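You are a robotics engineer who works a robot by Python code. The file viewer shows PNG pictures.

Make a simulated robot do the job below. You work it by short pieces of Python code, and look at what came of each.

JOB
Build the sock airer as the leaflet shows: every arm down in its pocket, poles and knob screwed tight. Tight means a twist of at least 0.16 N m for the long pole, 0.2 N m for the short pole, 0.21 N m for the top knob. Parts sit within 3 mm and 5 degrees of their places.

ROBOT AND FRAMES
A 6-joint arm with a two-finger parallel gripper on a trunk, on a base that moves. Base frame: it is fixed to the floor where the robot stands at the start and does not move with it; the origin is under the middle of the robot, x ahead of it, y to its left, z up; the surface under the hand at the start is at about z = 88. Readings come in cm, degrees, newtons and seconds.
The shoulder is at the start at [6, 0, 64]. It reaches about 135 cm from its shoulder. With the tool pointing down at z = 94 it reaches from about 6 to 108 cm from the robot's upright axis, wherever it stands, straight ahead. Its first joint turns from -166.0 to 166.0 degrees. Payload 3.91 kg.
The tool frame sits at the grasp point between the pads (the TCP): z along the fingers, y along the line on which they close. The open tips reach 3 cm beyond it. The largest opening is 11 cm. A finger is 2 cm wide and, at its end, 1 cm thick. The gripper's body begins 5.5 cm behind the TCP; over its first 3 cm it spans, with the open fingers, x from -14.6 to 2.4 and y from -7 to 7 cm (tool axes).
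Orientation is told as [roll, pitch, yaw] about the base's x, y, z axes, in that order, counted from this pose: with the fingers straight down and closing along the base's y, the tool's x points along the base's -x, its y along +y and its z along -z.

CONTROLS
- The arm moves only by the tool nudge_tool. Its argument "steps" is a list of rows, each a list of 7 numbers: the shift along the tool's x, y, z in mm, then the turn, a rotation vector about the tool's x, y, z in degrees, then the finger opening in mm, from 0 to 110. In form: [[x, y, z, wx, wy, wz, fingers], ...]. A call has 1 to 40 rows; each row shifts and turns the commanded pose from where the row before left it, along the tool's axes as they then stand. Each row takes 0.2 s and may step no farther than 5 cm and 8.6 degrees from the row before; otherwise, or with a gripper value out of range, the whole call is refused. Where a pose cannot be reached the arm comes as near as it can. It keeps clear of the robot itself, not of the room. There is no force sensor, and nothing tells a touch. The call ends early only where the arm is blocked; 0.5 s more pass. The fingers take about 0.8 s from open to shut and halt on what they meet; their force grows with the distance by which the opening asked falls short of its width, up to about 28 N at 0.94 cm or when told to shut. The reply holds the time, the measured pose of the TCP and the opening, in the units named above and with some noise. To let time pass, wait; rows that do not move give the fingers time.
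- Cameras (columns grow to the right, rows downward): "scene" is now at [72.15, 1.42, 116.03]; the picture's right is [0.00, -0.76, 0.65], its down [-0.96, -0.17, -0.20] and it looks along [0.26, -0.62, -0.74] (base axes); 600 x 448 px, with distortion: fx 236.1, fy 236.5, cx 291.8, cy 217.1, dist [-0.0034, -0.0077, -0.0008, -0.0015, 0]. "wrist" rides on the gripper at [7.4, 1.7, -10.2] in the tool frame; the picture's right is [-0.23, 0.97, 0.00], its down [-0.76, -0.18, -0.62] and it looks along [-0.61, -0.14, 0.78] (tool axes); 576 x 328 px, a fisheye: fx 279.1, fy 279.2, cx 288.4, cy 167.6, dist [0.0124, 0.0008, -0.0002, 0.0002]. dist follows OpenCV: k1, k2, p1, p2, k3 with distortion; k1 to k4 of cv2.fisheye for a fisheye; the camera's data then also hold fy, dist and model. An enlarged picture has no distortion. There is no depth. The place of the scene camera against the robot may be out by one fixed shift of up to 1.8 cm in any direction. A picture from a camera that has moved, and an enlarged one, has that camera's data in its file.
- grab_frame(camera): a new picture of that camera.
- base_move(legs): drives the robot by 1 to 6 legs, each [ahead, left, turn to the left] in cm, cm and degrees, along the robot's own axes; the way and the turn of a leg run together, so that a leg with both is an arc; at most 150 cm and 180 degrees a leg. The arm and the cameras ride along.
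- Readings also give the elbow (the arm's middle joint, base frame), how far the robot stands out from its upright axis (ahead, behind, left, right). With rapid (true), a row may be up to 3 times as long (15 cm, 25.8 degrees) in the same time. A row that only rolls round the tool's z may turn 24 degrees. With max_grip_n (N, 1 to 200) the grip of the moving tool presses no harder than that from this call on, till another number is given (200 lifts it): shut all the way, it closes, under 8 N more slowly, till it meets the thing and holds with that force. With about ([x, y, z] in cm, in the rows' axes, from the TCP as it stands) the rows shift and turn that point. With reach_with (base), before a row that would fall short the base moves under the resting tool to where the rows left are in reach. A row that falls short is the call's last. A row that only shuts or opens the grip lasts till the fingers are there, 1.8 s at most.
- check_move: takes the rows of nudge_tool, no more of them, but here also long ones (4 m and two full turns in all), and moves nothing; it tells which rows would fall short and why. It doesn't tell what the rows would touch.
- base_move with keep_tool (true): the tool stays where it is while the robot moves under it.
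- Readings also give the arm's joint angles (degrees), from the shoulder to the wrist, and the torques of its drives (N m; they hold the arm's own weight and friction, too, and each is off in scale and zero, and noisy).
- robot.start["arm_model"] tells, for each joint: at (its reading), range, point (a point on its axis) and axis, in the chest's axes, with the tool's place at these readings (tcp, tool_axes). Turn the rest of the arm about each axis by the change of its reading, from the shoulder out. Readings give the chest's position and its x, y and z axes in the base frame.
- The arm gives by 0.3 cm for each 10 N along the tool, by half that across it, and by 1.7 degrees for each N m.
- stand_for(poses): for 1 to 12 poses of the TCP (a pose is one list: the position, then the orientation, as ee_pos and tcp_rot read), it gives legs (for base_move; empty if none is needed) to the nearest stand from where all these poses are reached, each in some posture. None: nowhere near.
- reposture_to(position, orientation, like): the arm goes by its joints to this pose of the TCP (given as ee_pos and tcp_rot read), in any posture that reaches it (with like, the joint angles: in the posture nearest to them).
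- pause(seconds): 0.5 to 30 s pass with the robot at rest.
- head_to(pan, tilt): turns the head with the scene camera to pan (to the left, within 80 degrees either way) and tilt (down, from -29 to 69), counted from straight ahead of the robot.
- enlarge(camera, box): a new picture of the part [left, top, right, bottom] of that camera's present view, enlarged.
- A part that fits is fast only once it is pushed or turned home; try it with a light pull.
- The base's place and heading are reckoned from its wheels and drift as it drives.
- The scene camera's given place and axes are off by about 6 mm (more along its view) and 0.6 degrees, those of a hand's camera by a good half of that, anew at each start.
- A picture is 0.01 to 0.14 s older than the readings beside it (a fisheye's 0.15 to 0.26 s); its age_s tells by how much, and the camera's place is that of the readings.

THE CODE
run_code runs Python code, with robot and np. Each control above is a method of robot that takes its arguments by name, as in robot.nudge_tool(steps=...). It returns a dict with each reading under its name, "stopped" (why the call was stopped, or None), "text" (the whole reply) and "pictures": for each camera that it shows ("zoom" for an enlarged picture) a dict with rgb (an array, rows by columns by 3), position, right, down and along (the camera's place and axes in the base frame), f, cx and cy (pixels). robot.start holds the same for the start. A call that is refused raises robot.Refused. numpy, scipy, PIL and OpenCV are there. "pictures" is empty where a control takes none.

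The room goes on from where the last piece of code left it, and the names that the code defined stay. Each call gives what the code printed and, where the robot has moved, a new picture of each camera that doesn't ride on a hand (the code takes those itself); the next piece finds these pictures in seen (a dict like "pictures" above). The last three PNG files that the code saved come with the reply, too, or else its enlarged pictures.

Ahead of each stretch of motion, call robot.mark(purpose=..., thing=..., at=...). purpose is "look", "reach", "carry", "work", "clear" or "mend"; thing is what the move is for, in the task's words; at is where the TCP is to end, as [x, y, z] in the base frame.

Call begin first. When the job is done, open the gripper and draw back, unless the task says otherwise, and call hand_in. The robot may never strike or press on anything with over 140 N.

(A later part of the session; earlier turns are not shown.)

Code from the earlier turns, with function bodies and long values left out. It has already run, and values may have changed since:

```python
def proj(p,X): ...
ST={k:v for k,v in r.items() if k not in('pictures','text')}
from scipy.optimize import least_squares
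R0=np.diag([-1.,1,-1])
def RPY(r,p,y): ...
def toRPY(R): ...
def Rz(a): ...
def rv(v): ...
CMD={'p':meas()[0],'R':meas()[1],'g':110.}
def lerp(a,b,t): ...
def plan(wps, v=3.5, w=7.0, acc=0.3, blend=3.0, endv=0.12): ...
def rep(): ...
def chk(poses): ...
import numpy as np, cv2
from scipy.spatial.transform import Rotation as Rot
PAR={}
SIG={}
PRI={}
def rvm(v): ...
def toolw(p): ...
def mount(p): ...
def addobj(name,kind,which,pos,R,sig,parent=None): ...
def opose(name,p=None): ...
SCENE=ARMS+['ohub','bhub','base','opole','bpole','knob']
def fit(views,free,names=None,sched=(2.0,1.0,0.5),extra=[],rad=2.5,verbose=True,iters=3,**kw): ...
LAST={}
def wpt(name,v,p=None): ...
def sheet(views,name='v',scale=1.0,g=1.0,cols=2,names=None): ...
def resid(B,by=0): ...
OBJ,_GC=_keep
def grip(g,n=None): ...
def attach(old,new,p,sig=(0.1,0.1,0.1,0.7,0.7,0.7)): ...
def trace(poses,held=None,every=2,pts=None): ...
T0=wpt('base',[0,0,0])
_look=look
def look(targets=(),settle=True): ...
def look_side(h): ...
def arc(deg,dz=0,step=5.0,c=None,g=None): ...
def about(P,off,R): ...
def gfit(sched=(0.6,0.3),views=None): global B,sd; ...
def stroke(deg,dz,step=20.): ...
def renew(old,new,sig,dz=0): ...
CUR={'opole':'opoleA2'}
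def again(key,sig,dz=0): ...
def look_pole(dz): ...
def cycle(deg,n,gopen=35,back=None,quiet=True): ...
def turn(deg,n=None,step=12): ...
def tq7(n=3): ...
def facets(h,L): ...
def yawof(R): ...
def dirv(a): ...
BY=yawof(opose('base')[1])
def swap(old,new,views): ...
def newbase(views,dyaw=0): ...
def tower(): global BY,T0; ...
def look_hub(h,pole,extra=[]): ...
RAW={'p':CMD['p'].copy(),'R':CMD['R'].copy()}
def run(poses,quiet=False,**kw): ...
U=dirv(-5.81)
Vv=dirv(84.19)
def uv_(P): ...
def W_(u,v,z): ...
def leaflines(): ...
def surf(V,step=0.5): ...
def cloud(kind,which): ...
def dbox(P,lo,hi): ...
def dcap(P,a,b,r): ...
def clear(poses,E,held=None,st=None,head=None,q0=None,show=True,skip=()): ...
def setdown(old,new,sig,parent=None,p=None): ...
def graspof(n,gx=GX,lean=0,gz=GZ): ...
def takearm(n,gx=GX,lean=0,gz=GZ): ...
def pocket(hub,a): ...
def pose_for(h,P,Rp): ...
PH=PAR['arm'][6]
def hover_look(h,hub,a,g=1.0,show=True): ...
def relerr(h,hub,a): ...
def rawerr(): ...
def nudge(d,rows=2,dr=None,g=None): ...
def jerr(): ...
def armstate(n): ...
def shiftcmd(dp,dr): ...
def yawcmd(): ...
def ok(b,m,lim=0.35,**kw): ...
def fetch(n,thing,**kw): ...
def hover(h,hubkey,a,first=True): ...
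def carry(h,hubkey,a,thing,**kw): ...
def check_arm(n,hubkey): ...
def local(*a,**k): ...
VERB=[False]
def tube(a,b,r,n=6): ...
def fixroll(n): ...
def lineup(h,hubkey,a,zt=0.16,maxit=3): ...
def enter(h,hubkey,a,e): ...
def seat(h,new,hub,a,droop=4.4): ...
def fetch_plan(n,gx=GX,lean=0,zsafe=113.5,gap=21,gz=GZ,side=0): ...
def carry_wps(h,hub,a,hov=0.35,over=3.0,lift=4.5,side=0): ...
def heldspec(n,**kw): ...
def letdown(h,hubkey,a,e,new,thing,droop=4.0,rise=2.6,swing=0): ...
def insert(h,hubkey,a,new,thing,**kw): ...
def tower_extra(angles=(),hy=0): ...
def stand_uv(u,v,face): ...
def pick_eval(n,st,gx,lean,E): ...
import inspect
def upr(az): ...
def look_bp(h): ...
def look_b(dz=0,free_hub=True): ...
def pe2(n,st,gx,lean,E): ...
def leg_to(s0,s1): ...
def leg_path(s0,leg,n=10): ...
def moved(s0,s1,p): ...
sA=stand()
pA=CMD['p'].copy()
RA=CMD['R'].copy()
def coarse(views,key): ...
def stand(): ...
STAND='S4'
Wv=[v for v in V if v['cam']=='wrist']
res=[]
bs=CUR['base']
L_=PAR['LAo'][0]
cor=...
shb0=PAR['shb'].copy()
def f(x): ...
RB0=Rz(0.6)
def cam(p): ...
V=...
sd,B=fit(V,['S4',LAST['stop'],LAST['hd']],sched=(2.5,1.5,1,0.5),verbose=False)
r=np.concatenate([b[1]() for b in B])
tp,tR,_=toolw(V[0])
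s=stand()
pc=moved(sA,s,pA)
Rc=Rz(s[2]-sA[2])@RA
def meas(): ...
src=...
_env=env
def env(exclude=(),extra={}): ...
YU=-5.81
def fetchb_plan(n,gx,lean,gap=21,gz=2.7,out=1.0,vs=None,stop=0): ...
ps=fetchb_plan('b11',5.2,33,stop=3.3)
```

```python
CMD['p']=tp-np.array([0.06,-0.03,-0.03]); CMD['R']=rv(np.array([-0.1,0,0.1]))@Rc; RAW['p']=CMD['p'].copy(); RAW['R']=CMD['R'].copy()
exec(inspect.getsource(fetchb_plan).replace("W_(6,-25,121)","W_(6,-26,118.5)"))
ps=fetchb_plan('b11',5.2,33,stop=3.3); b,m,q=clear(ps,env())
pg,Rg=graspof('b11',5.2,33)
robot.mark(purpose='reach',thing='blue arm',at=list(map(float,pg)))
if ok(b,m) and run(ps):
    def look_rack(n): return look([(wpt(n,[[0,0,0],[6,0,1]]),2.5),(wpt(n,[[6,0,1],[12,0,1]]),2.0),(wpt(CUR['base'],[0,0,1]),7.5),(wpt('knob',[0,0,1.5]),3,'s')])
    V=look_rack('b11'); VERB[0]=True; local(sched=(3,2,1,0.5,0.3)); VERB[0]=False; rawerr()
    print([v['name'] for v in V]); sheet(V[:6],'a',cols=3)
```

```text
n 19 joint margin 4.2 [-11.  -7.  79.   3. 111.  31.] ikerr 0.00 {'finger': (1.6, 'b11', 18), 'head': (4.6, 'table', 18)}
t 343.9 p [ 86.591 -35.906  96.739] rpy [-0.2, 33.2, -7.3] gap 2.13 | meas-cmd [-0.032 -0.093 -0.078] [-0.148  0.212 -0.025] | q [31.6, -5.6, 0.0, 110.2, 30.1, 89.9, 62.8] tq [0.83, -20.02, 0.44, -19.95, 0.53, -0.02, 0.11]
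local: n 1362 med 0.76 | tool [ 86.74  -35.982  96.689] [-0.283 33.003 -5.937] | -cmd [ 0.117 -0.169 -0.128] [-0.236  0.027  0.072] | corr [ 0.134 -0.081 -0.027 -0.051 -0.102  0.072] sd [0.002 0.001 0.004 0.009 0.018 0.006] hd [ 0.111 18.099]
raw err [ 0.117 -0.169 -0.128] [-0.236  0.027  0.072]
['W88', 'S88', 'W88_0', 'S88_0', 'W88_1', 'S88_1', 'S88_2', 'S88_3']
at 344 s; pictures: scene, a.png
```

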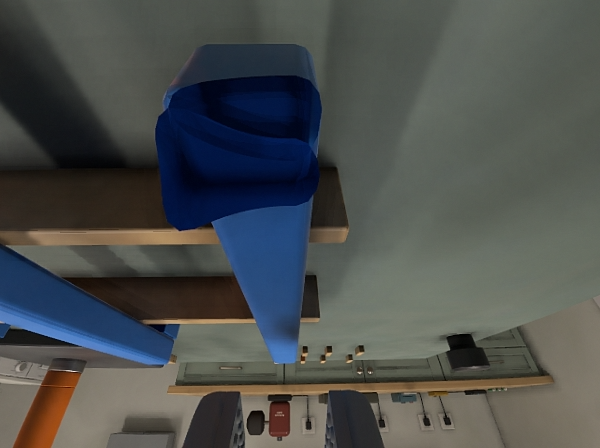

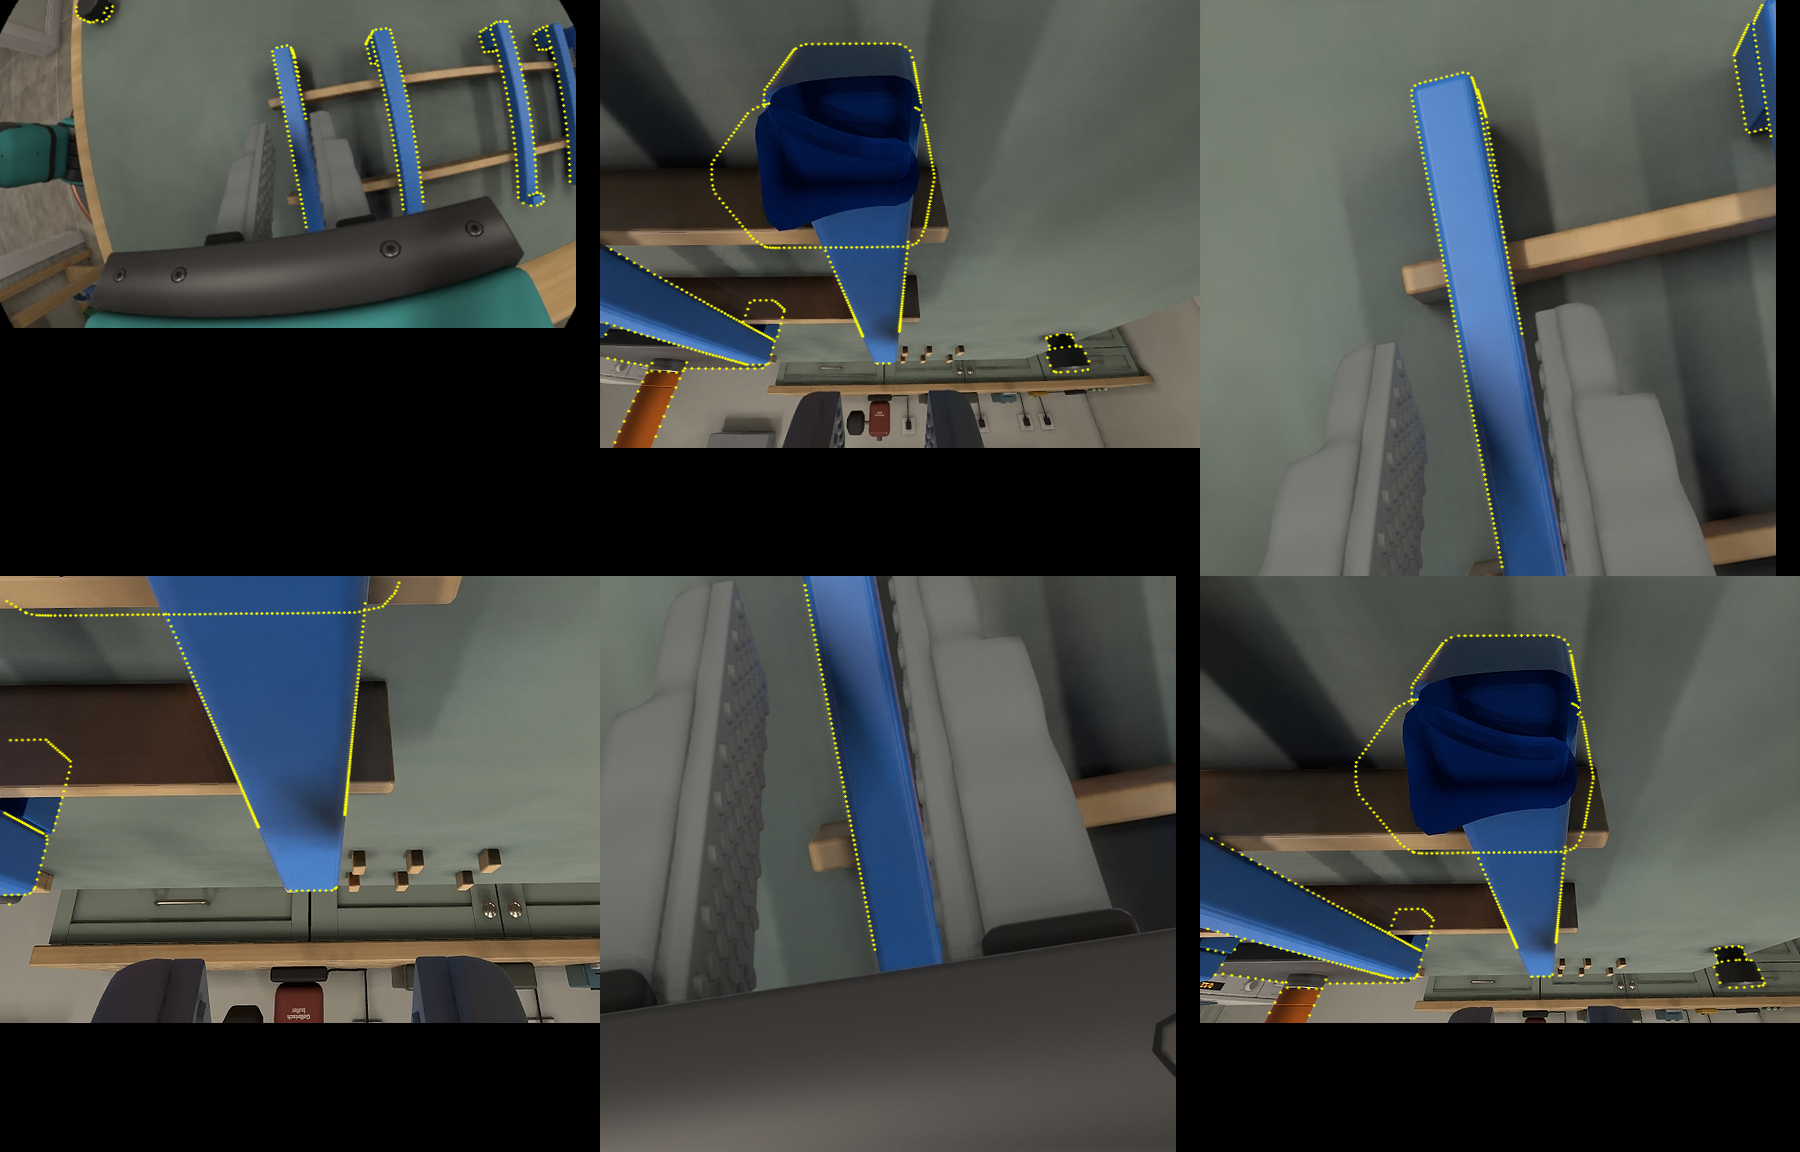

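```python
shiftcmd([0.07,-0.12,-0.06],[-0.12,0,0.03])
ps=plan([(pg,Rg,21,1.3)])
if run(ps):
    grip(0)
    V=look([(wpt('b11',[[0,0,0],[6,0,1]]),2.5,'w'),(wpt('b9',[[0,0,0],[12,0,1]]),2.0,'w'),(wpt('b6',[[0,0,0],[12,0,1]]),2.0,'w')]); V[:]=[v for v in V if v['cam']=='wrist']
    local(['ob11']); rawerr(); print(PAR['ob11'],uv_(opose('b11')[0]))
    attach('b11','b11H',LAST['w'],sig=(0.05,0.04,0.05,0.3,0.7,0.3)); h='b11H'; print(opose(h))
    sheet([V[0],LAST['s']],'a')
def carryb_wps(h,hub,a,hov=0.35,out=0):
    P,Rp=pocket(hub,a); t,R=opose(h); P0=CMD['p']+CMD['R']@t; c=uv_(P0); R0h=CMD['R']@R; zt=P[2]+PH+hov; Rm=lerp((P0,R0h,0),(P0,Rp,0),0.5)[1]
    wps=[(CMD['p']+[0,0,4],None,0)]
    if out: wps+=[(*pose_for(h,W_(c[0]+out,c[1],101),R0h),0),(*pose_for(h,W_(c[0]+out,c[1]-0.5,110.5),R0h),0),(*pose_for(h,W_(c[0]-0.5,c[1]*0.45,zt-1),Rm),0)]
    elif abs(c[1])<8: wps+=[(*pose_for(h,W_(c[0]+0.7,c[1]*0.3,103),R0h),0),(*pose_for(h,W_(c[0]-0.5,c[1]*0.1,113),R0h),0),(*pose_for(h,W_(8.5,0,zt+0.6),Rm),0)]
    else: wps+=[(*pose_for(h,W_(c[0]+1.5,c[1],110),R0h),0),(*pose_for(h,W_(c[0]-0.5,c[1]*0.3,zt+0.2),Rm),0)]
    wps.append((*pose_for(h,P+Rp[:,2]*(PH+hov+1.1)+Rp[:,0]*0.2,Rp),0)); wps.append((*pose_for(h,P+Rp[:,2]*(PH+hov),Rp),0,0.6))
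    return wps
ps=plan(carryb_wps(h,CUR['bhub'],BY),w=8,blend=3.5); n=len(ps); b,m,q=clear(ps,env(),h,skip=(0,1,2)+tuple(range(n-6,n))); trace(ps,h); chk(ps)
```

```text
t 345.6 p [ 86.516 -35.707  93.549] rpy [0.2, 33.3, -7.0] gap 2.13 | meas-cmd [-0.107  0.105  0.032] [0.195 0.278 0.056] | q [31.6, -4.9, 0.0, 113.0, 30.4, 86.6, 60.8] tq [0.84, -19.25, -0.63, -19.2, 0.53, 0.06, 0.15]
t 346.2 p [ 86.566 -35.696  93.509] rpy [0.2, 33.3, -7.0] gap 1.08 | meas-cmd [-0.057  0.116 -0.008] [0.195 0.278 0.056] | q [31.6, -4.9, 0.0, 113.0, 30.4, 86.6, 60.8] tq [1.19, -19.56, -0.5, -20.57, 0.65, 0.12, 0.07]
  fit med 0.65
raw err [ 0.141 -0.033 -0.156] [0.613 0.379 0.08 ]
[ 80.139 -35.218   1.596  -0.005  -0.     -0.129] [ 13.31  -21.491  90.72 ]
(array([ 4.098, -0.069,  5.871]), array([[-0.834, -0.004,  0.551],
       [ 0.001,  1.   ,  0.01 ],
       [-0.551,  0.009, -0.834]]))
n 20 joint margin 2.4 [ 24.  12.  61.  35. 113.  87.] ikerr 0.00 {'finger': (1.7, 'rails', 0), 'palm': (4.6, 'b9', 0), 'head': (2.2, 'table', 0), 'held': (3.9, 'bhub_1', 13)}
0 [ 86.6 -35.8  94.4] [ 31.  -5. 112.  30.  87.  62.] m28 wrist [ 98. -37. 112.] elb [ 72. -84. 123.] held [ 80.  -35.2  91.7]
2 [ 86.8 -35.8  99.2] [ 31.  -5. 108.  30.  92.  64.] m23 wrist [ 98. -37. 116.] elb [ 72. -85. 123.] held [ 80.2 -35.2  96.5]
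4 [ 87.5 -35.9 106. ] [ 32.  -6. 101.  30.  98.  67.] m17 wrist [ 99. -37. 123.] elb [ 72. -85. 123.] held [ 80.8 -35.3 103.3]
6 [ 88.  -35.1 112.6] [ 32.  -4.  93.  31. 104.  71.] m11 wrist [ 99. -36. 130.] elb [ 72. -84. 123.] held [ 81.4 -34.5 109.9]
8 [ 87.9 -30.2 117.2] [ 30.   1.  83.  32. 107.  76.] m8 wrist [ 99. -31. 134.] elb [ 75. -79. 123.] held [ 81.3 -29.5 114.5]
10 [ 87.8 -24.8 121.4] [ 27.   7.  71.  33. 110.  81.] m5 wrist [ 99. -26. 139.] elb [ 77. -74. 122.] held [ 81.2 -24.1 118.8]
12 [ 85.8 -19.4 124.6] [ 24.  12.  61.  35. 113.  87.] m2 wrist [ 97. -21. 142.] elb [ 78. -68. 121.] held [ 79.2 -18.7 122. ]
14 [ 81.5 -15.8 125.1] [ 20.  15.  57.  35. 111.  91.] m4 wrist [ 93. -17. 142.] elb [ 78. -65. 120.] held [ 74.9 -15.2 122.5]
16 [ 79.3 -14.1 125.2] [ 17.  16.  55.  36. 110.  93.] m5 wrist [ 91. -15. 142.] elb [ 78. -64. 120.] held [ 72.7 -13.4 122.5]
18 [ 78.5 -13.5 124.7] [ 17.  16.  55.  35. 110.  94.] m5 wrist [ 90. -15. 142.] elb [ 77. -64. 120.] held [ 71.9 -12.8 122.1]
19 [ 78.5 -13.5 124.3] [ 17.  16.  56.  35. 109.  93.] m6 wrist [ 90. -15. 141.] elb [ 77. -64. 120.] held [ 71.8 -12.8 121.7]
every row is in reach
at 347 s; pictures: scene, a.png
```

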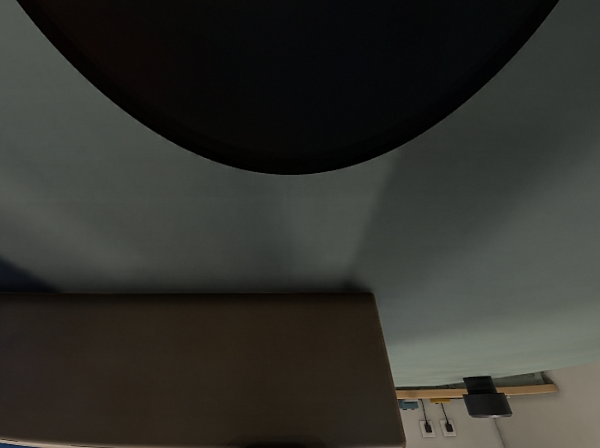

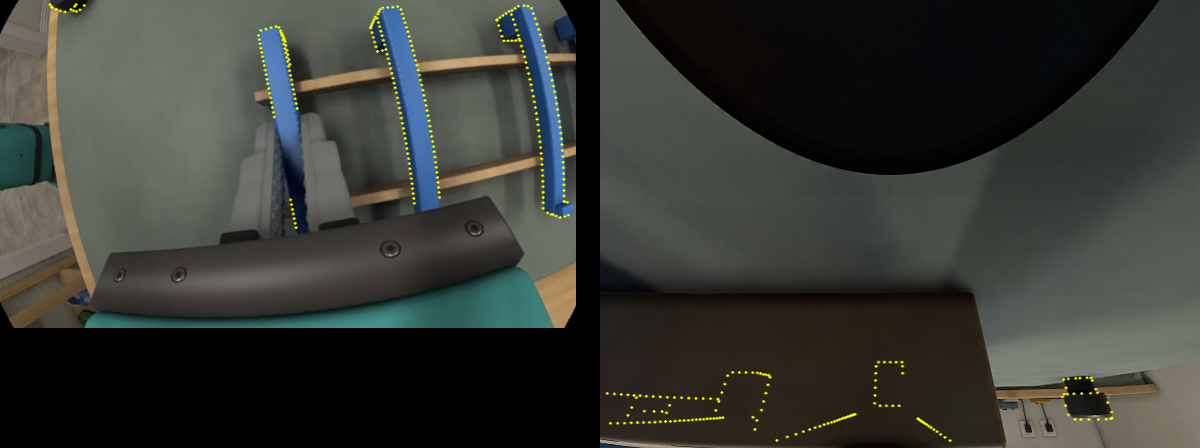

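```python
hs=heldspec('b9',gx=5.2,lean=33); addobj('b11H2','arm','b',hs[2],hs[3],[0.15,0.04,0.15,0.3,1.0,0.3],'tool'); SCENE[SCENE.index('b11H')]='b11H2'; h='b11H2'
def carryb_wps(h,hub,a,hov=0.35,out=0):
    P,Rp=pocket(hub,a); t,R=opose(h); P0=CMD['p']+CMD['R']@t; c=uv_(P0); R0h=CMD['R']@R; zt=P[2]+PH+hov; Rm=lerp((P0,R0h,0),(P0,Rp,0),0.5)[1]
    wps=[(CMD['p']+[0,0,4],None,0)]
    if out: wps+=[(*pose_for(h,W_(c[0]+out,c[1],100),R0h),0),(*pose_for(h,W_(c[0]+out,c[1]-0.8,110.5),R0h),0),(*pose_for(h,W_(c[0]-2.5,c[1]*0.4,zt-3.5),Rm),0)]
    elif abs(c[1])<8: wps+=[(*pose_for(h,W_(c[0]+0.9,c[1]*0.35,102),R0h),0),(*pose_for(h,W_(c[0]-0.5,c[1]*0.1,112),R0h),0)]
    else: wps+=[(*pose_for(h,W_(c[0]+1.3,c[1]-0.3,110),R0h),0),(*pose_for(h,W_(c[0]-0.8,c[1]*0.4,zt-3.5),Rm),0)]
    wps.append((*pose_for(h,W_(7.5,c[1]*0.05,zt+0.6),Rp),0))
    wps.append((*pose_for(h,P+Rp[:,2]*(PH+hov+1.1)+Rp[:,0]*0.1,Rp),0)); wps.append((*pose_for(h,P+Rp[:,2]*(PH+hov),Rp),0,0.6))
    return wps
def hover_look(h,hub,a,g=1.0,show=True):
    P,Rp=pocket(hub,a); t,R=opose(hub)
    return look([(t+[0,0,2.4]+Rp[:,0]*1.5,4.0,'w'),(P+[0,0,1.0]+Rp[:,0]*0.5,2.0,'w'),(P+[0,0,0.5],1.8,'s'),(t+[0,0,1.5],4.6,'s'),(wpt(CUR['ohub'],[0,0,2]),7,'s'),(W_(12,0,105),8,'w')])
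def carryb(h,a,**kw):
    ps=plan(carryb_wps(h,CUR['bhub'],a,**kw),w=8,blend=3.5); n=len(ps); b,m,q=clear(ps,env(),h,skip=(0,1,2)+tuple(range(n-6,n)))
    if not ok(b,m): return False
    robot.mark(purpose='carry',thing='blue arm',at=list(map(float,ps[-1][0])))
    if not run(ps,quiet=True): return False
    hover(h,'bhub',a); rawerr(); return True
if carryb(h,BY):
    V=LAST['V']; print([v['name'] for v in V],PAR['o'+h],PAR['o'+CUR['bhub']],PAR[LAST['stop']]); sheet(V[:6],'a',cols=3)
```

```text
n 19 joint margin 3.5 [ 20.  15.  57.  35. 111.  91.] ikerr 0.00 {'finger': (1.8, 'rails', 0), 'palm': (4.6, 'b9', 0), 'head': (2.3, 'table', 0), 'held': (4.6, 'bhub_1', 12)}
peg foot rel pocket [rad,tan,z] [ 0.122 -0.028  0.557] rot [-0.161 -0.143 -0.494]
raw err [ 0.131 -0.077  0.197] [-0.038 -0.066 -0.183]
['W90', 'S90', 'W90_0', 'W90_1', 'S90_2', 'S90_3', 'S90_4', 'W90_5'] [ 4.146  0.025  5.432 -0.013 -0.202  0.323] [ 69.044 -12.506 117.53   -0.003  -0.101   0.069] [ 0.048 -0.059  0.089 -0.036 -0.15  -0.041]
at 351 s; pictures: scene, a.png
```

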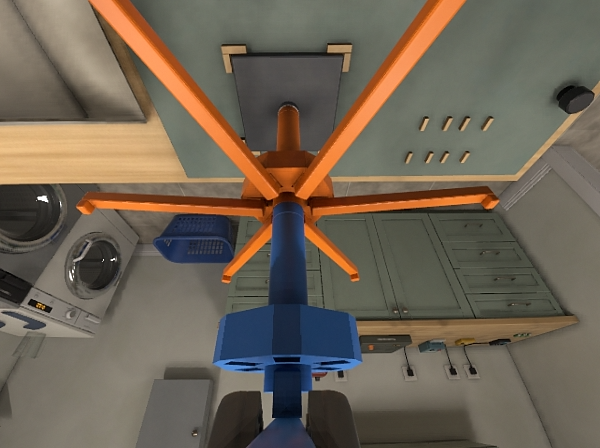

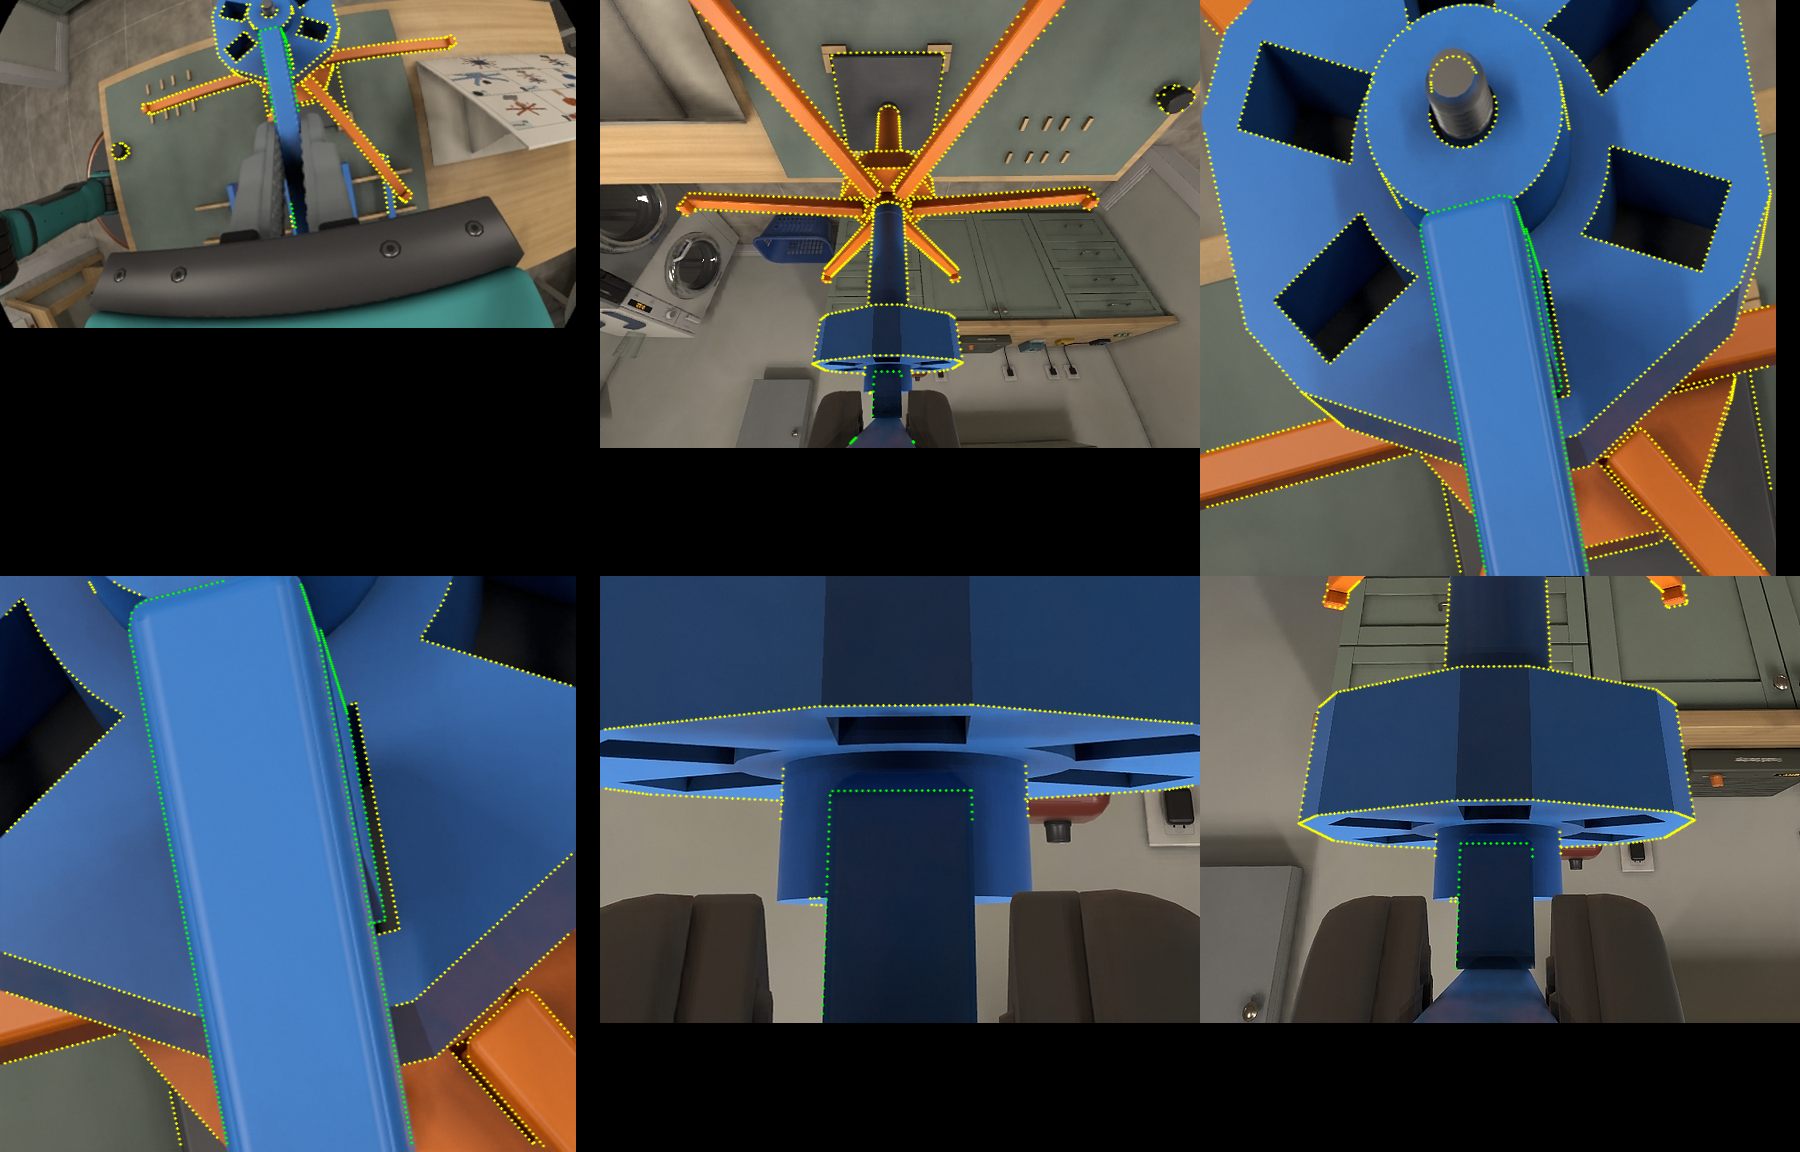

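```python
robot.mark(purpose='work',thing='blue arm',at=list(map(float,CMD['p']-[0,0,2.1])))
e=lineup(h,'bhub',BY)
if abs(e[0])<0.09 and abs(e[1])<0.06:
    e=enter(h,'bhub',BY,e); rawerr(); print(PAR['o'+h])
def letdownb_plan(h,a,e,swing,droop=4.0,rise=2.7):
    hub=CUR['bhub']; P,Rp=pocket(hub,a); tp,tR,_=toolw(LAST['w'])
    d=Rp@np.array([-e[0]*0.5,-e[1]*0.5,-PH-e[2]]); p1=CMD['p']+d; R1=CMD['R']
    piv=P+Rp[:,0]*1.44+(CMD['p']-tp); A=rv(Rp[:,1]*droop); p2=piv+A@(p1-piv)-[0,0,0.12]; R2=A@R1
    ps1=plan([(p1+Rp[:,2]*0.2,R1,0,0.6),(p1-[0,0,0.14],R1,0,0.2),(p2,R2,0,0.7)],blend=0.02,w=6)
    c0=dict(CMD); CMD['p'],CMD['R'],CMD['g']=p2+[0,0,0.1],R2,15; ps2=[]
    if swing: ps2=[(CMD['p'],R2,15)]+arc(swing,step=7.0,c=opose(hub)[0]+0.5*(c0['p']-tp)); p2,R2=ps2[-1][:2]
    CMD.update(c0)
    ps3=[(p2+[0,0,0.05],R2,17),(p2+[0,0,0.3],R2,26),(p2+[0,0,1.3],R2,26),(p2+[0,0,rise-0.3],R2,26),(p2+[0,0,rise],R2,26)]
    return ps1,ps2,ps3
ps1,ps2,ps3=letdownb_plan(h,BY,e,-62); trace(ps1+ps2+ps3,every=3); chk(ps1+ps2+ps3); clear(ps1+ps2+ps3,env())
sheet(LAST['V'][3:5],'a')
```

```text
peg foot rel pocket [rad,tan,z] [ 0.122 -0.028  0.557] rot [-0.161 -0.143 -0.494]
 nudge [-0.093  0.022 -0.397] [0. 0. 0.]
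  fit med 0.62
peg foot rel pocket [rad,tan,z] [-0.015 -0.01   0.05 ] rot [-0.156  0.49  -0.535]
  fit med 0.72
peg foot rel pocket [rad,tan,z] [-0.075 -0.049 -0.251] rot [-0.401  1.983 -0.659]
raw err [ 0.04  -0.075  0.188] [-0.066 -0.044 -0.188]
[ 4.157  0.02   5.409  0.344 -0.064  0.6  ]
0 [ 78.1 -13.4 122.7] [ 16.  15.  58.  34. 108.  93.] m7 wrist [ 89. -15. 140.] elb [ 77. -64. 120.] 
3 [ 78.2 -13.4 121.8] [ 16.  15.  60.  34. 107.  92.] m8 wrist [ 89. -15. 139.] elb [ 77. -65. 120.] 
6 [ 78.3 -13.5 121.5] [ 17.  15.  61.  37. 106.  92.] m9 wrist [ 90. -15. 138.] elb [ 77. -65. 120.] 
9 [ 78.3 -13.8 121.5] [ 17.  14.  63.  38. 105.  93.] m10 wrist [ 90. -16. 138.] elb [ 77. -66. 121.] 
12 [ 77.4 -16.6 121.5] [ 17.   6.  72.  36.  92. 107.] m23 wrist [ 88. -22. 138.] elb [ 75. -73. 122.] 
15 [ 75.4 -19.3 121.5] [ 14.  -1.  81.  30.  79. 125.] m36 wrist [ 84. -28. 138.] elb [ 73. -80. 123.] 
18 [ 72.9 -20.9 121.5] [  9.  -5.  85.  19.  69. 148.] m24 wrist [ 78. -32. 138.] elb [ 72. -85. 123.] 
21 [ 72.6 -21.1 121.8] [  8.  -6.  85.  17.  68. 151.] m21 wrist [ 77. -33. 138.] elb [ 72. -85. 123.] 
24 [ 72.6 -21.1 124.2] [  8.  -5.  82.  17.  70. 152.] m20 wrist [ 77. -33. 141.] elb [ 72. -84. 123.] 
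every row is in reach
n 25 joint margin 7.1 [ 16.  15.  58.  34. 108.  93.] ikerr 0.00 {'finger': (2.4, 'bhub_1', 18)}
at 354 s; pictures: scene, a.png
```

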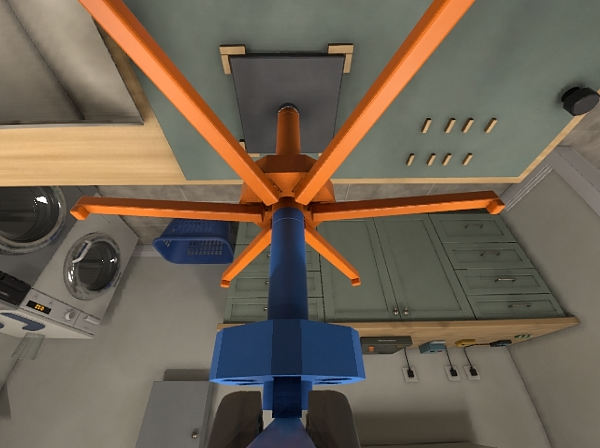

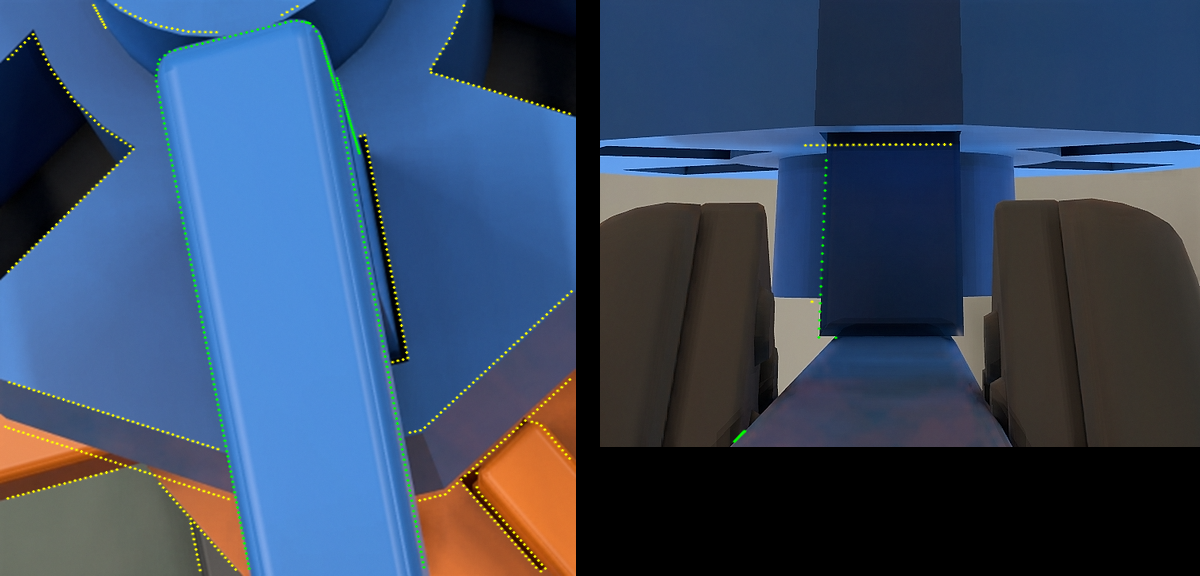

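```python
print(PAR['o'+CUR['bhub']],PAR[LAST['stop']],PAR[LAST['hd']],resid(LAST['B'])); rep()
V=LAST['V']; sheet(V[:6],'a',cols=3)
```

```text
[ 69.132 -12.512 117.519  -0.46   -2.029   0.202] [ 0.051 -0.095  0.075 -0.087 -0.108 -0.059] [ 0.059 18.027] {'W92': 0.83, 'S92': 0.73, 'W92_0': 1.08, 'W92_1': 1.23, 'S92_2': 0.24, 'S92_3': 0.92, 'S92_4': 0.53, 'W92_5': 0.76}
t 354.5 p [ 78.102 -13.403 123.388] rpy [-0.1, 33.1, -7.6] gap 1.08 | meas-cmd [0.021 0.048 0.125] [-0.094  0.103 -0.128] | q [16.7, 14.7, 0.0, 58.0, 34.8, 108.5, 93.1] tq [1.09, -38.65, 0.58, -19.36, 0.59, -0.24, 0.14]
at 354 s; pictures: a.png
```

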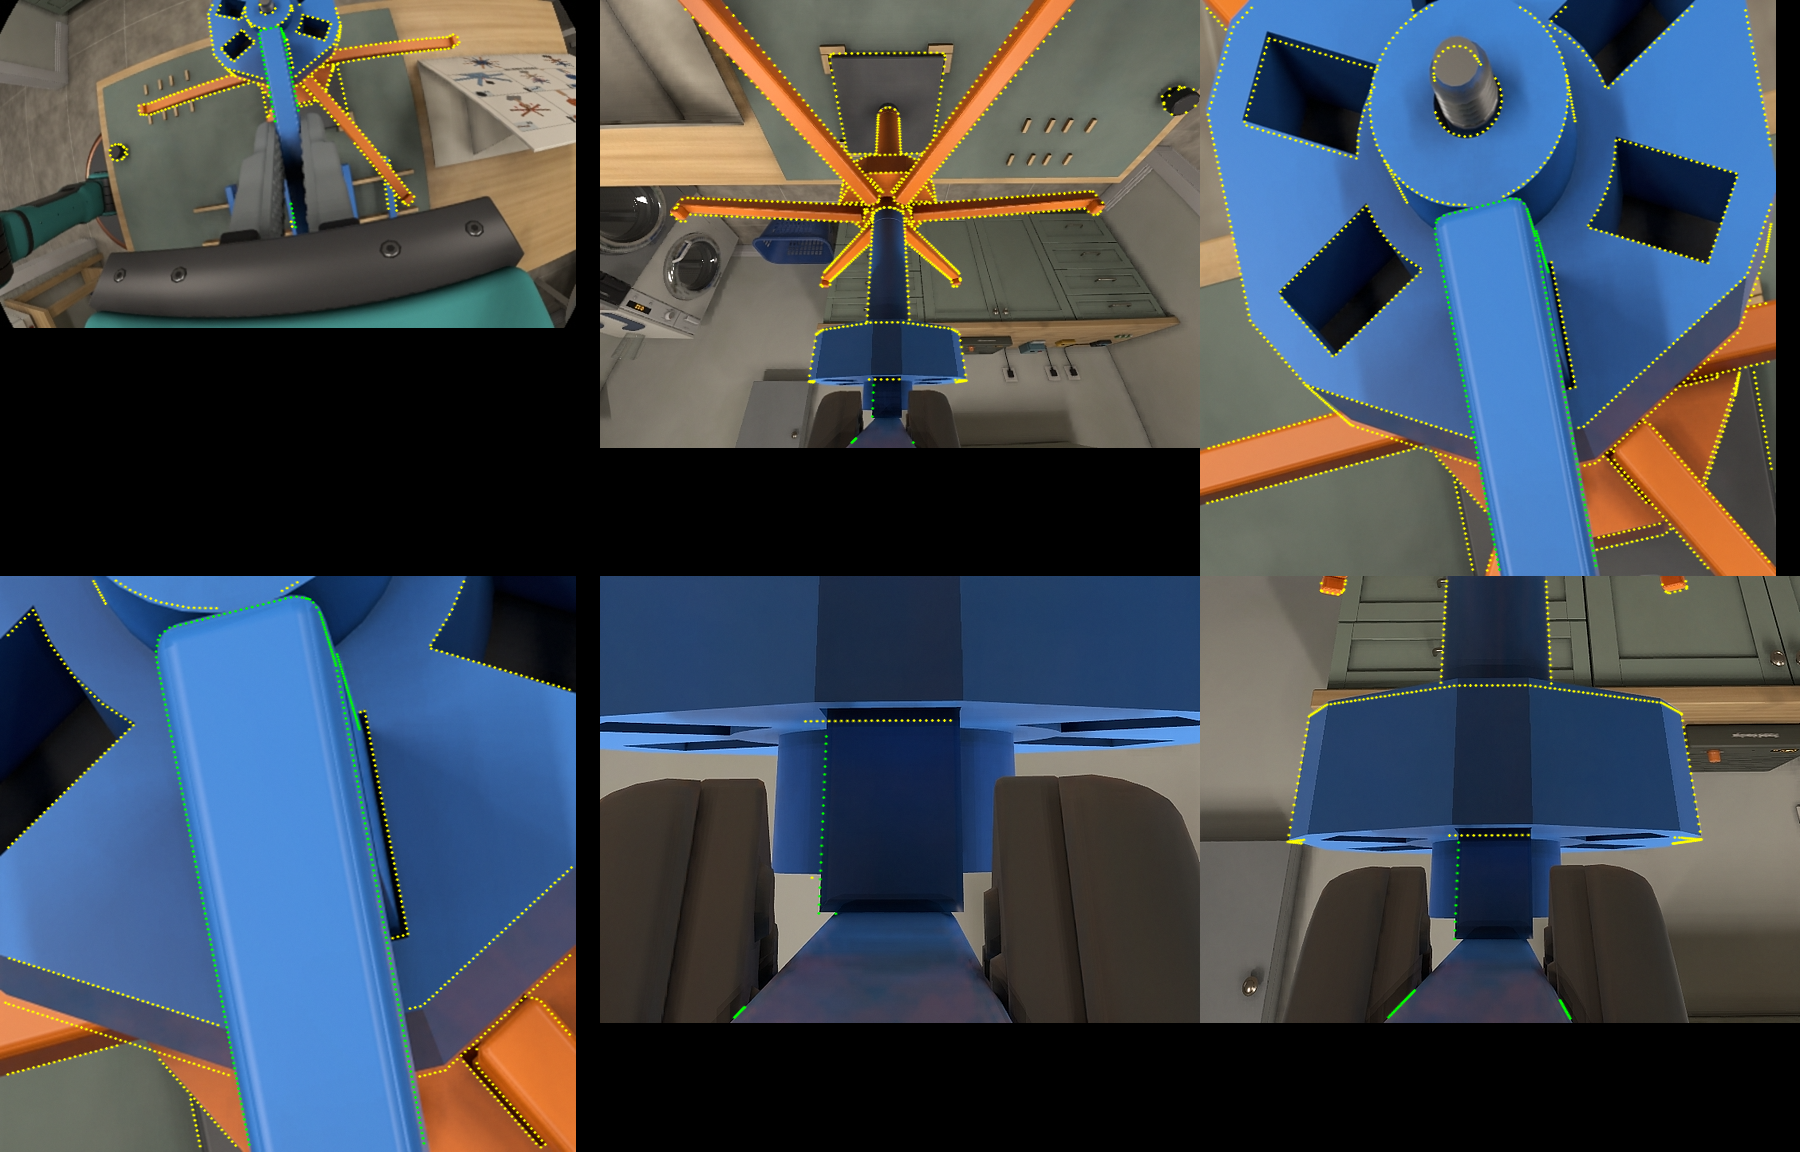

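```python
hub=CUR['bhub']; PAR['o'+hub][:]=[69.044,-12.506,117.53,0,-0.1,0.069]; PRI['o'+hub][:]=PAR['o'+hub]; SIG['o'+hub][:]=[0.05,0.05,0.03,0.15,0.15,1.0]
PAR['o'+h][:]=[4.146,0.025,5.432,0,-0.2,0.32]
local(['o'+h,'o'+hub],sched=(1.0,0.5,0.3)); e,r=relerr(h,hub,BY); print(PAR['o'+hub],PAR['o'+h])
def letdownb(h,a,e,new,swing):
    hub=CUR['bhub']; ps1,ps2,ps3=letdownb_plan(h,a,e,swing)
    if not run(ps1): return
    if swing:
        robot.mark(purpose='work',thing='blue hub',at=list(map(float,ps2[-1][0])))
        if not run(ps2,quiet=True): return
    robot.mark(purpose='clear',thing='blue arm',at=list(map(float,ps3[-1][0])))
    run(ps3,quiet=True)
    n=seat(h,new,hub,a,4.5); PAR['o'+n][2]+=0.08; PRI['o'+n][2]+=0.08; SIG['o'+n][:]=[0.04,0.04,0.06,0.4,0.4,1.2]
    if swing: v=PAR['o'+hub]; OBJ[hub]['R']=rvm(v[3:])@OBJ[hub]['R']@Rz(swing+2); v[3:]=0
    return n
def check_b(n):
    hub=CUR['bhub']; PRI['o'+hub][:]=PAR['o'+hub]; SIG['o'+hub][:]=[0.08,0.08,0.05,1.0,1.0,3.0]
    V=look([(wpt(hub,[0,0,2.4]),4.4,'w'),(wpt(n,[[0,0,0],[8,0,1]]),1.5,'w'),(wpt(hub,[0,0,1.5]),5.5,'s'),(wpt(CUR['ohub'],[0,0,2]),7,'s'),(wpt(n,[0.3,0,0.5]),1.7,'s'),(wpt('b4',[6,0,1]),9,'w')])
    local(['o'+hub],names=[x for x in SCENE if OBJ[x]['parent']!=hub],sched=(3,2,1,0.5))
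    local(['o'+hub]+['o'+x for x in SCENE if OBJ[x]['parent']==hub],sched=(2,1.2,0.6,0.3))
    for x in SCENE:
        if OBJ[x]['parent']==hub: armstate(x)
    print('hub',opose(hub)[0],'rpy',toRPY(opose(hub)[1]@R0)); rawerr(); return V
if e[2]<-0.13 and abs(e[0])<0.1:
    n=letdownb(h,BY,e,'bP1',-62)
    if n: V=check_b(n); sheet(V[:6],'a',cols=3)
```

```text
peg foot rel pocket [rad,tan,z] [-0.052 -0.024 -0.176] rot [-0.172 -0.051 -0.439]
[ 69.043 -12.508 117.527   0.001  -0.129  -0.038] [ 4.159  0.03   5.415 -0.027 -0.128  0.354]
t 356.4 p [ 78.303 -13.438 121.538] rpy [0.0, 37.2, -7.5] gap 1.08 | meas-cmd [0.045 0.02  0.177] [-0.005  0.194 -0.081] | q [17.8, 13.8, 0.0, 62.2, 38.5, 106.3, 91.3] tq [0.22, -36.7, -0.61, -18.3, 0.37, -0.35, 0.23]
bP1 rel pocket [ 0.084 -0.025  0.167] [ 0.373  4.825 -0.149] world droop 6.6 yaw -67.6
hub [ 69.108 -12.416 117.598] rpy [  0.207   1.741 -67.466]
raw err [ 0.091 -0.112  0.023] [ 0.17   0.159 -0.198]
at 362 s; pictures: scene, a.png
```

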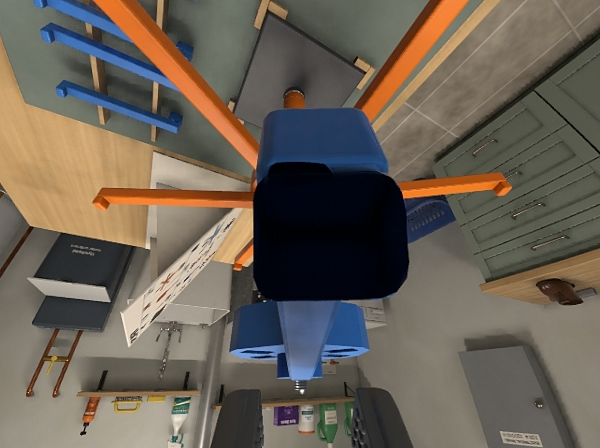

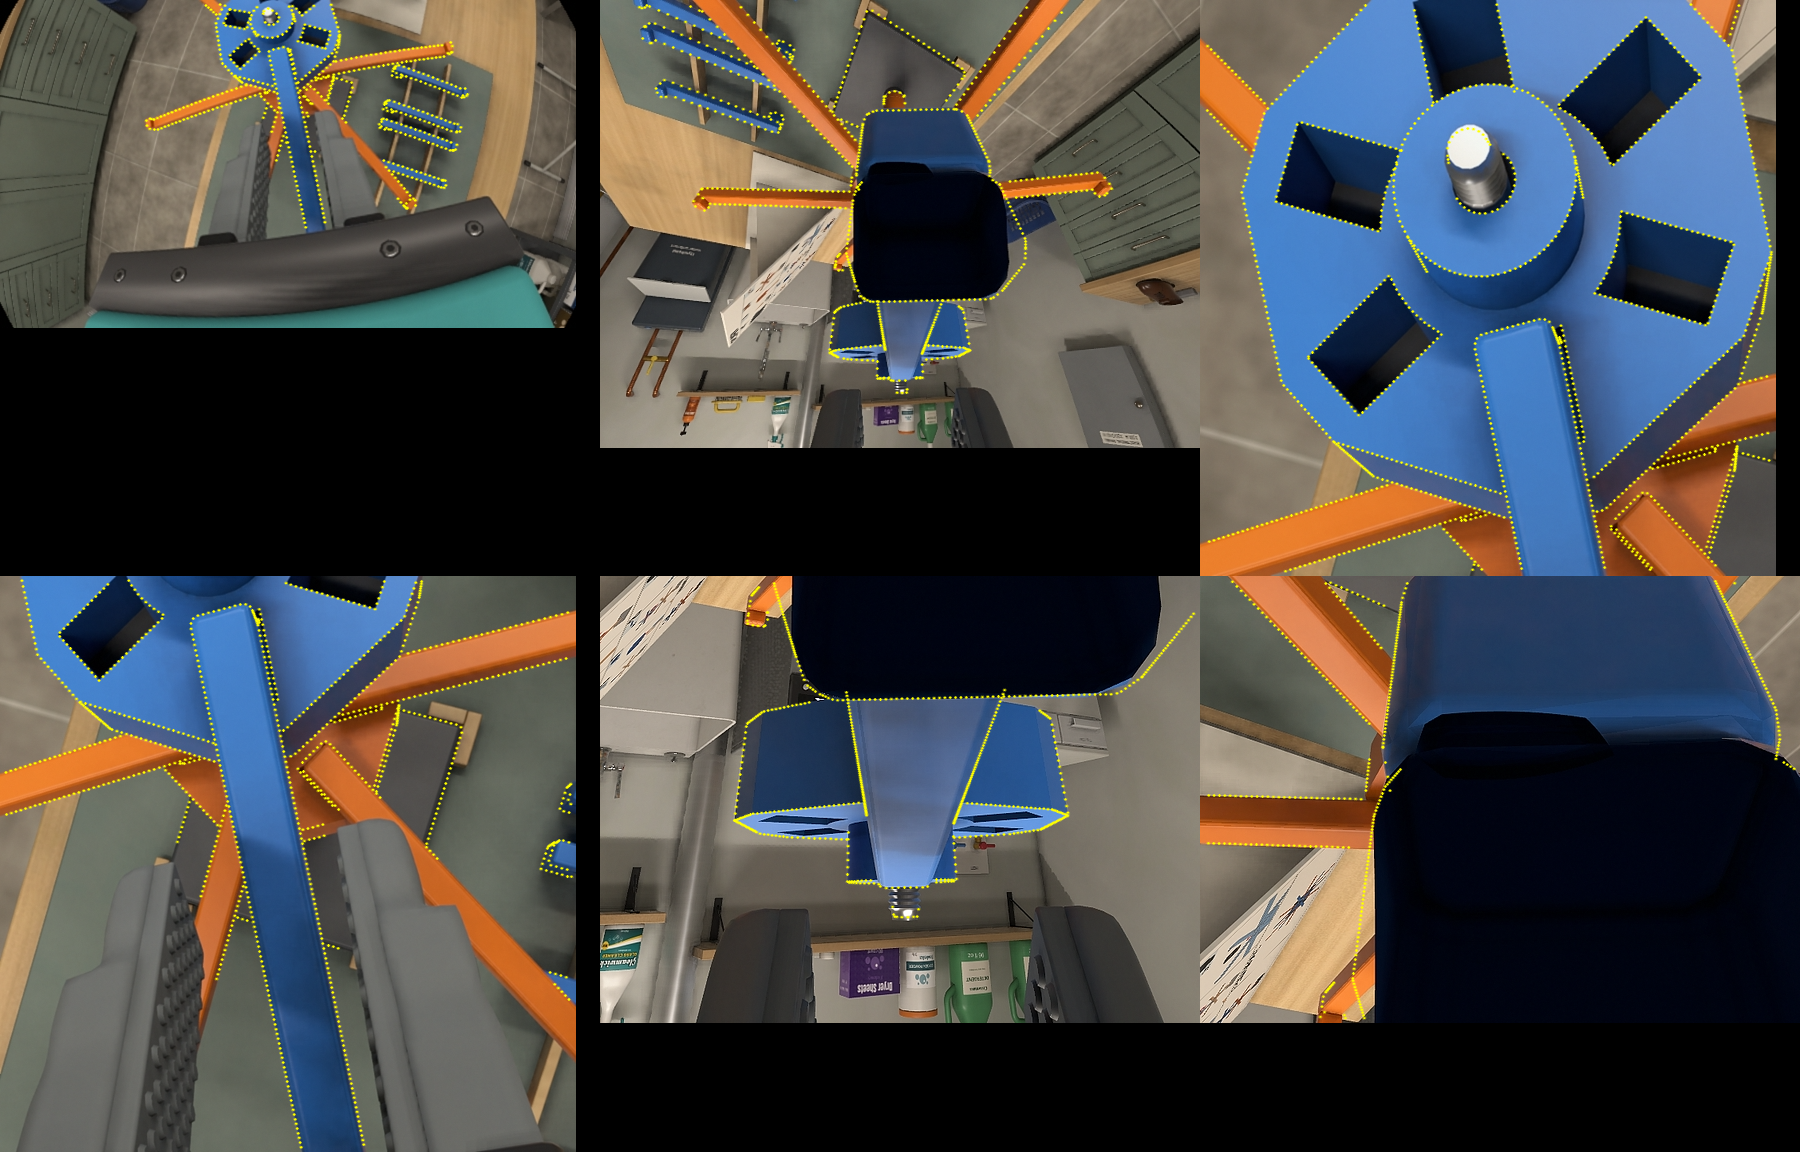

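```python
def fetchb(n,gx,lean,dry=False,lim=0.3,**kw):
    ps=fetchb_plan(n,gx,lean,**kw); b,m,q=clear(ps,env())
    if dry: trace(ps,every=3); chk(ps); return
    if not ok(b,m,lim=lim): return None
    robot.mark(purpose='reach',thing='blue arm',at=list(map(float,ps[-1][0])))
    if not run(ps): return None
    grip(0)
    if not 1.0<ST['finger_gap']<1.2: print('odd gap'); return None
    return takearm(n,gx,lean,kw.get('gz',2.7))
fetchb('b9',7.3,33,dry=True,gap=22,out=1.5)
```

```text
n 19 joint margin 10.6 [ 32.   3.  84.  31. 104.  73.] ikerr 0.00 {'finger': (0.5, 'rails', 18), 'palm': (3.9, 'b9', 18), 'cam': (2.0, 'oP6', 16), 'head': (1.3, 'table', 18)}
0 [ 73.1 -21.3 124.4] [  9.  -5.  81.  18.  72. 149.] m23 wrist [ 78. -32. 141.] elb [ 72. -84. 123.] 
3 [ 79.  -23.  124.4] [ 18.  -2.  78.  29.  85. 124.] m30 wrist [ 87. -32. 141.] elb [ 73. -82. 123.] 
6 [ 86.6 -25.3 122. ] [ 27.   2.  76.  34. 101.  96.] m14 wrist [ 97. -30. 139.] elb [ 75. -78. 123.] 
9 [ 91.7 -28.1 113.6] [ 32.   3.  84.  31. 104.  73.] m11 wrist [103. -30. 131.] elb [ 76. -77. 123.] 
12 [ 90.4 -29.5 103.5] [31.  1. 96. 30. 96. 67.] m19 wrist [102. -31. 121.] elb [ 75. -79. 123.] 
15 [ 89.4 -29.6  96.7] [ 31.   2. 103.  30.  89.  64.] m26 wrist [101. -31. 114.] elb [ 75. -78. 123.] 
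18 [ 89.4 -29.6  93.5] [ 31.   2. 106.  30.  86.  62.] m29 wrist [100. -31. 111.] elb [ 75. -78. 123.] 
every row is in reach
at 362 s; pictures: scene
```

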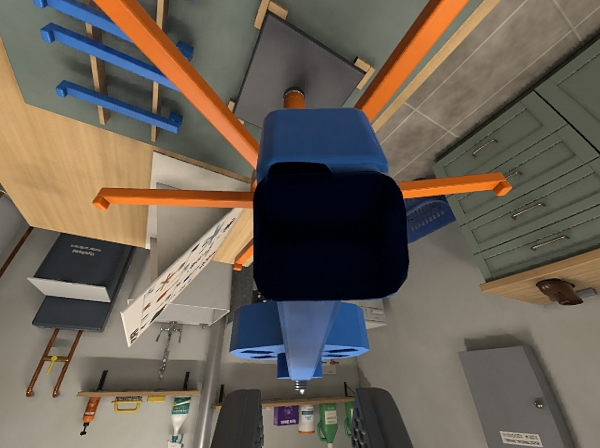

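```python
ps=fetchb_plan('b9',7.2,33,gap=22,out=1.5); print([clear([x],{'a':env()['bP1']},show=False)[0]['finger'][0] for x in ps[:7]])
def hover(h,hubkey,a,first=True):
    hub=CUR[hubkey]; V=hover_look(h,hub,a); PRI['o'+hub][:]=PAR['o'+hub]; SIG['o'+hub][:]=[0.08,0.08,0.05,0.5,0.5,1.5] if first else [0.05,0.05,0.03,0.2,0.2,1.0]
    local(['o'+h,'o'+hub],sched=(3,2,1,0.5,0.3) if first else (1.2,0.6,0.3)); return relerr(h,hub,a)
h=fetchb('b9',7.2,33,gap=22,out=1.5)
if h and carryb(h,BY):
    V=LAST['V']; print(PAR['o'+h],PAR['o'+CUR['bhub']],PAR[LAST['stop']]); sheet(V[:6],'a',cols=3)
```

```text
[1.1, 1.5, 1.7, 2.6, 3.8, 5.5, 7.8]
n 19 joint margin 10.6 [ 32.   3.  84.  31. 104.  74.] ikerr 0.00 {'finger': (0.5, 'b9', 16), 'palm': (3.9, 'b9', 18), 'cam': (1.9, 'oP6', 16), 'head': (1.3, 'table', 18)}
t 365.7 p [ 89.275 -29.483  93.489] rpy [0.1, 33.2, -7.0] gap 2.24 | meas-cmd [ 0.009  0.111 -0.034] [0.101 0.187 0.06 ] | q [30.9, 1.5, 0.0, 106.2, 30.5, 86.7, 61.5] tq [1.39, -26.99, 0.69, -19.91, 0.41, 0.0, 0.15]
t 366.3 p [ 89.255 -29.483  93.479] rpy [0.1, 33.2, -7.0] gap 1.07 | meas-cmd [-0.011  0.11  -0.044] [0.101 0.187 0.06 ] | q [30.9, 1.5, 0.0, 106.2, 30.6, 86.8, 61.6] tq [0.29, -25.71, -0.79, -20.05, 0.32, 0.01, 0.14]
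n 18 joint margin 4.7 [ 22.  15.  57.  36. 110.  90.] ikerr 0.00 {'finger': (1.0, 'rails', 0), 'palm': (5.6, 'b6', 0), 'cam': (1.9, 'oP6', 0), 'head': (2.2, 'table', 0), 'held': (4.0, 'oP6', 7)}
  fit med 0.64
peg foot rel pocket [rad,tan,z] [-0.018  0.073  0.349] rot [ 0.426 -0.615  0.037]
raw err [0.089 0.021 0.092] [ 0.2    0.    -0.009]
[ 5.842  0.011  6.761 -0.308 -1.043 -0.147] [ 69.029 -12.397 117.547   1.768   0.234  -1.384] [-0.013 -0.07   0.136 -0.069 -0.341 -0.083]
at 371 s; pictures: scene, a.png
```

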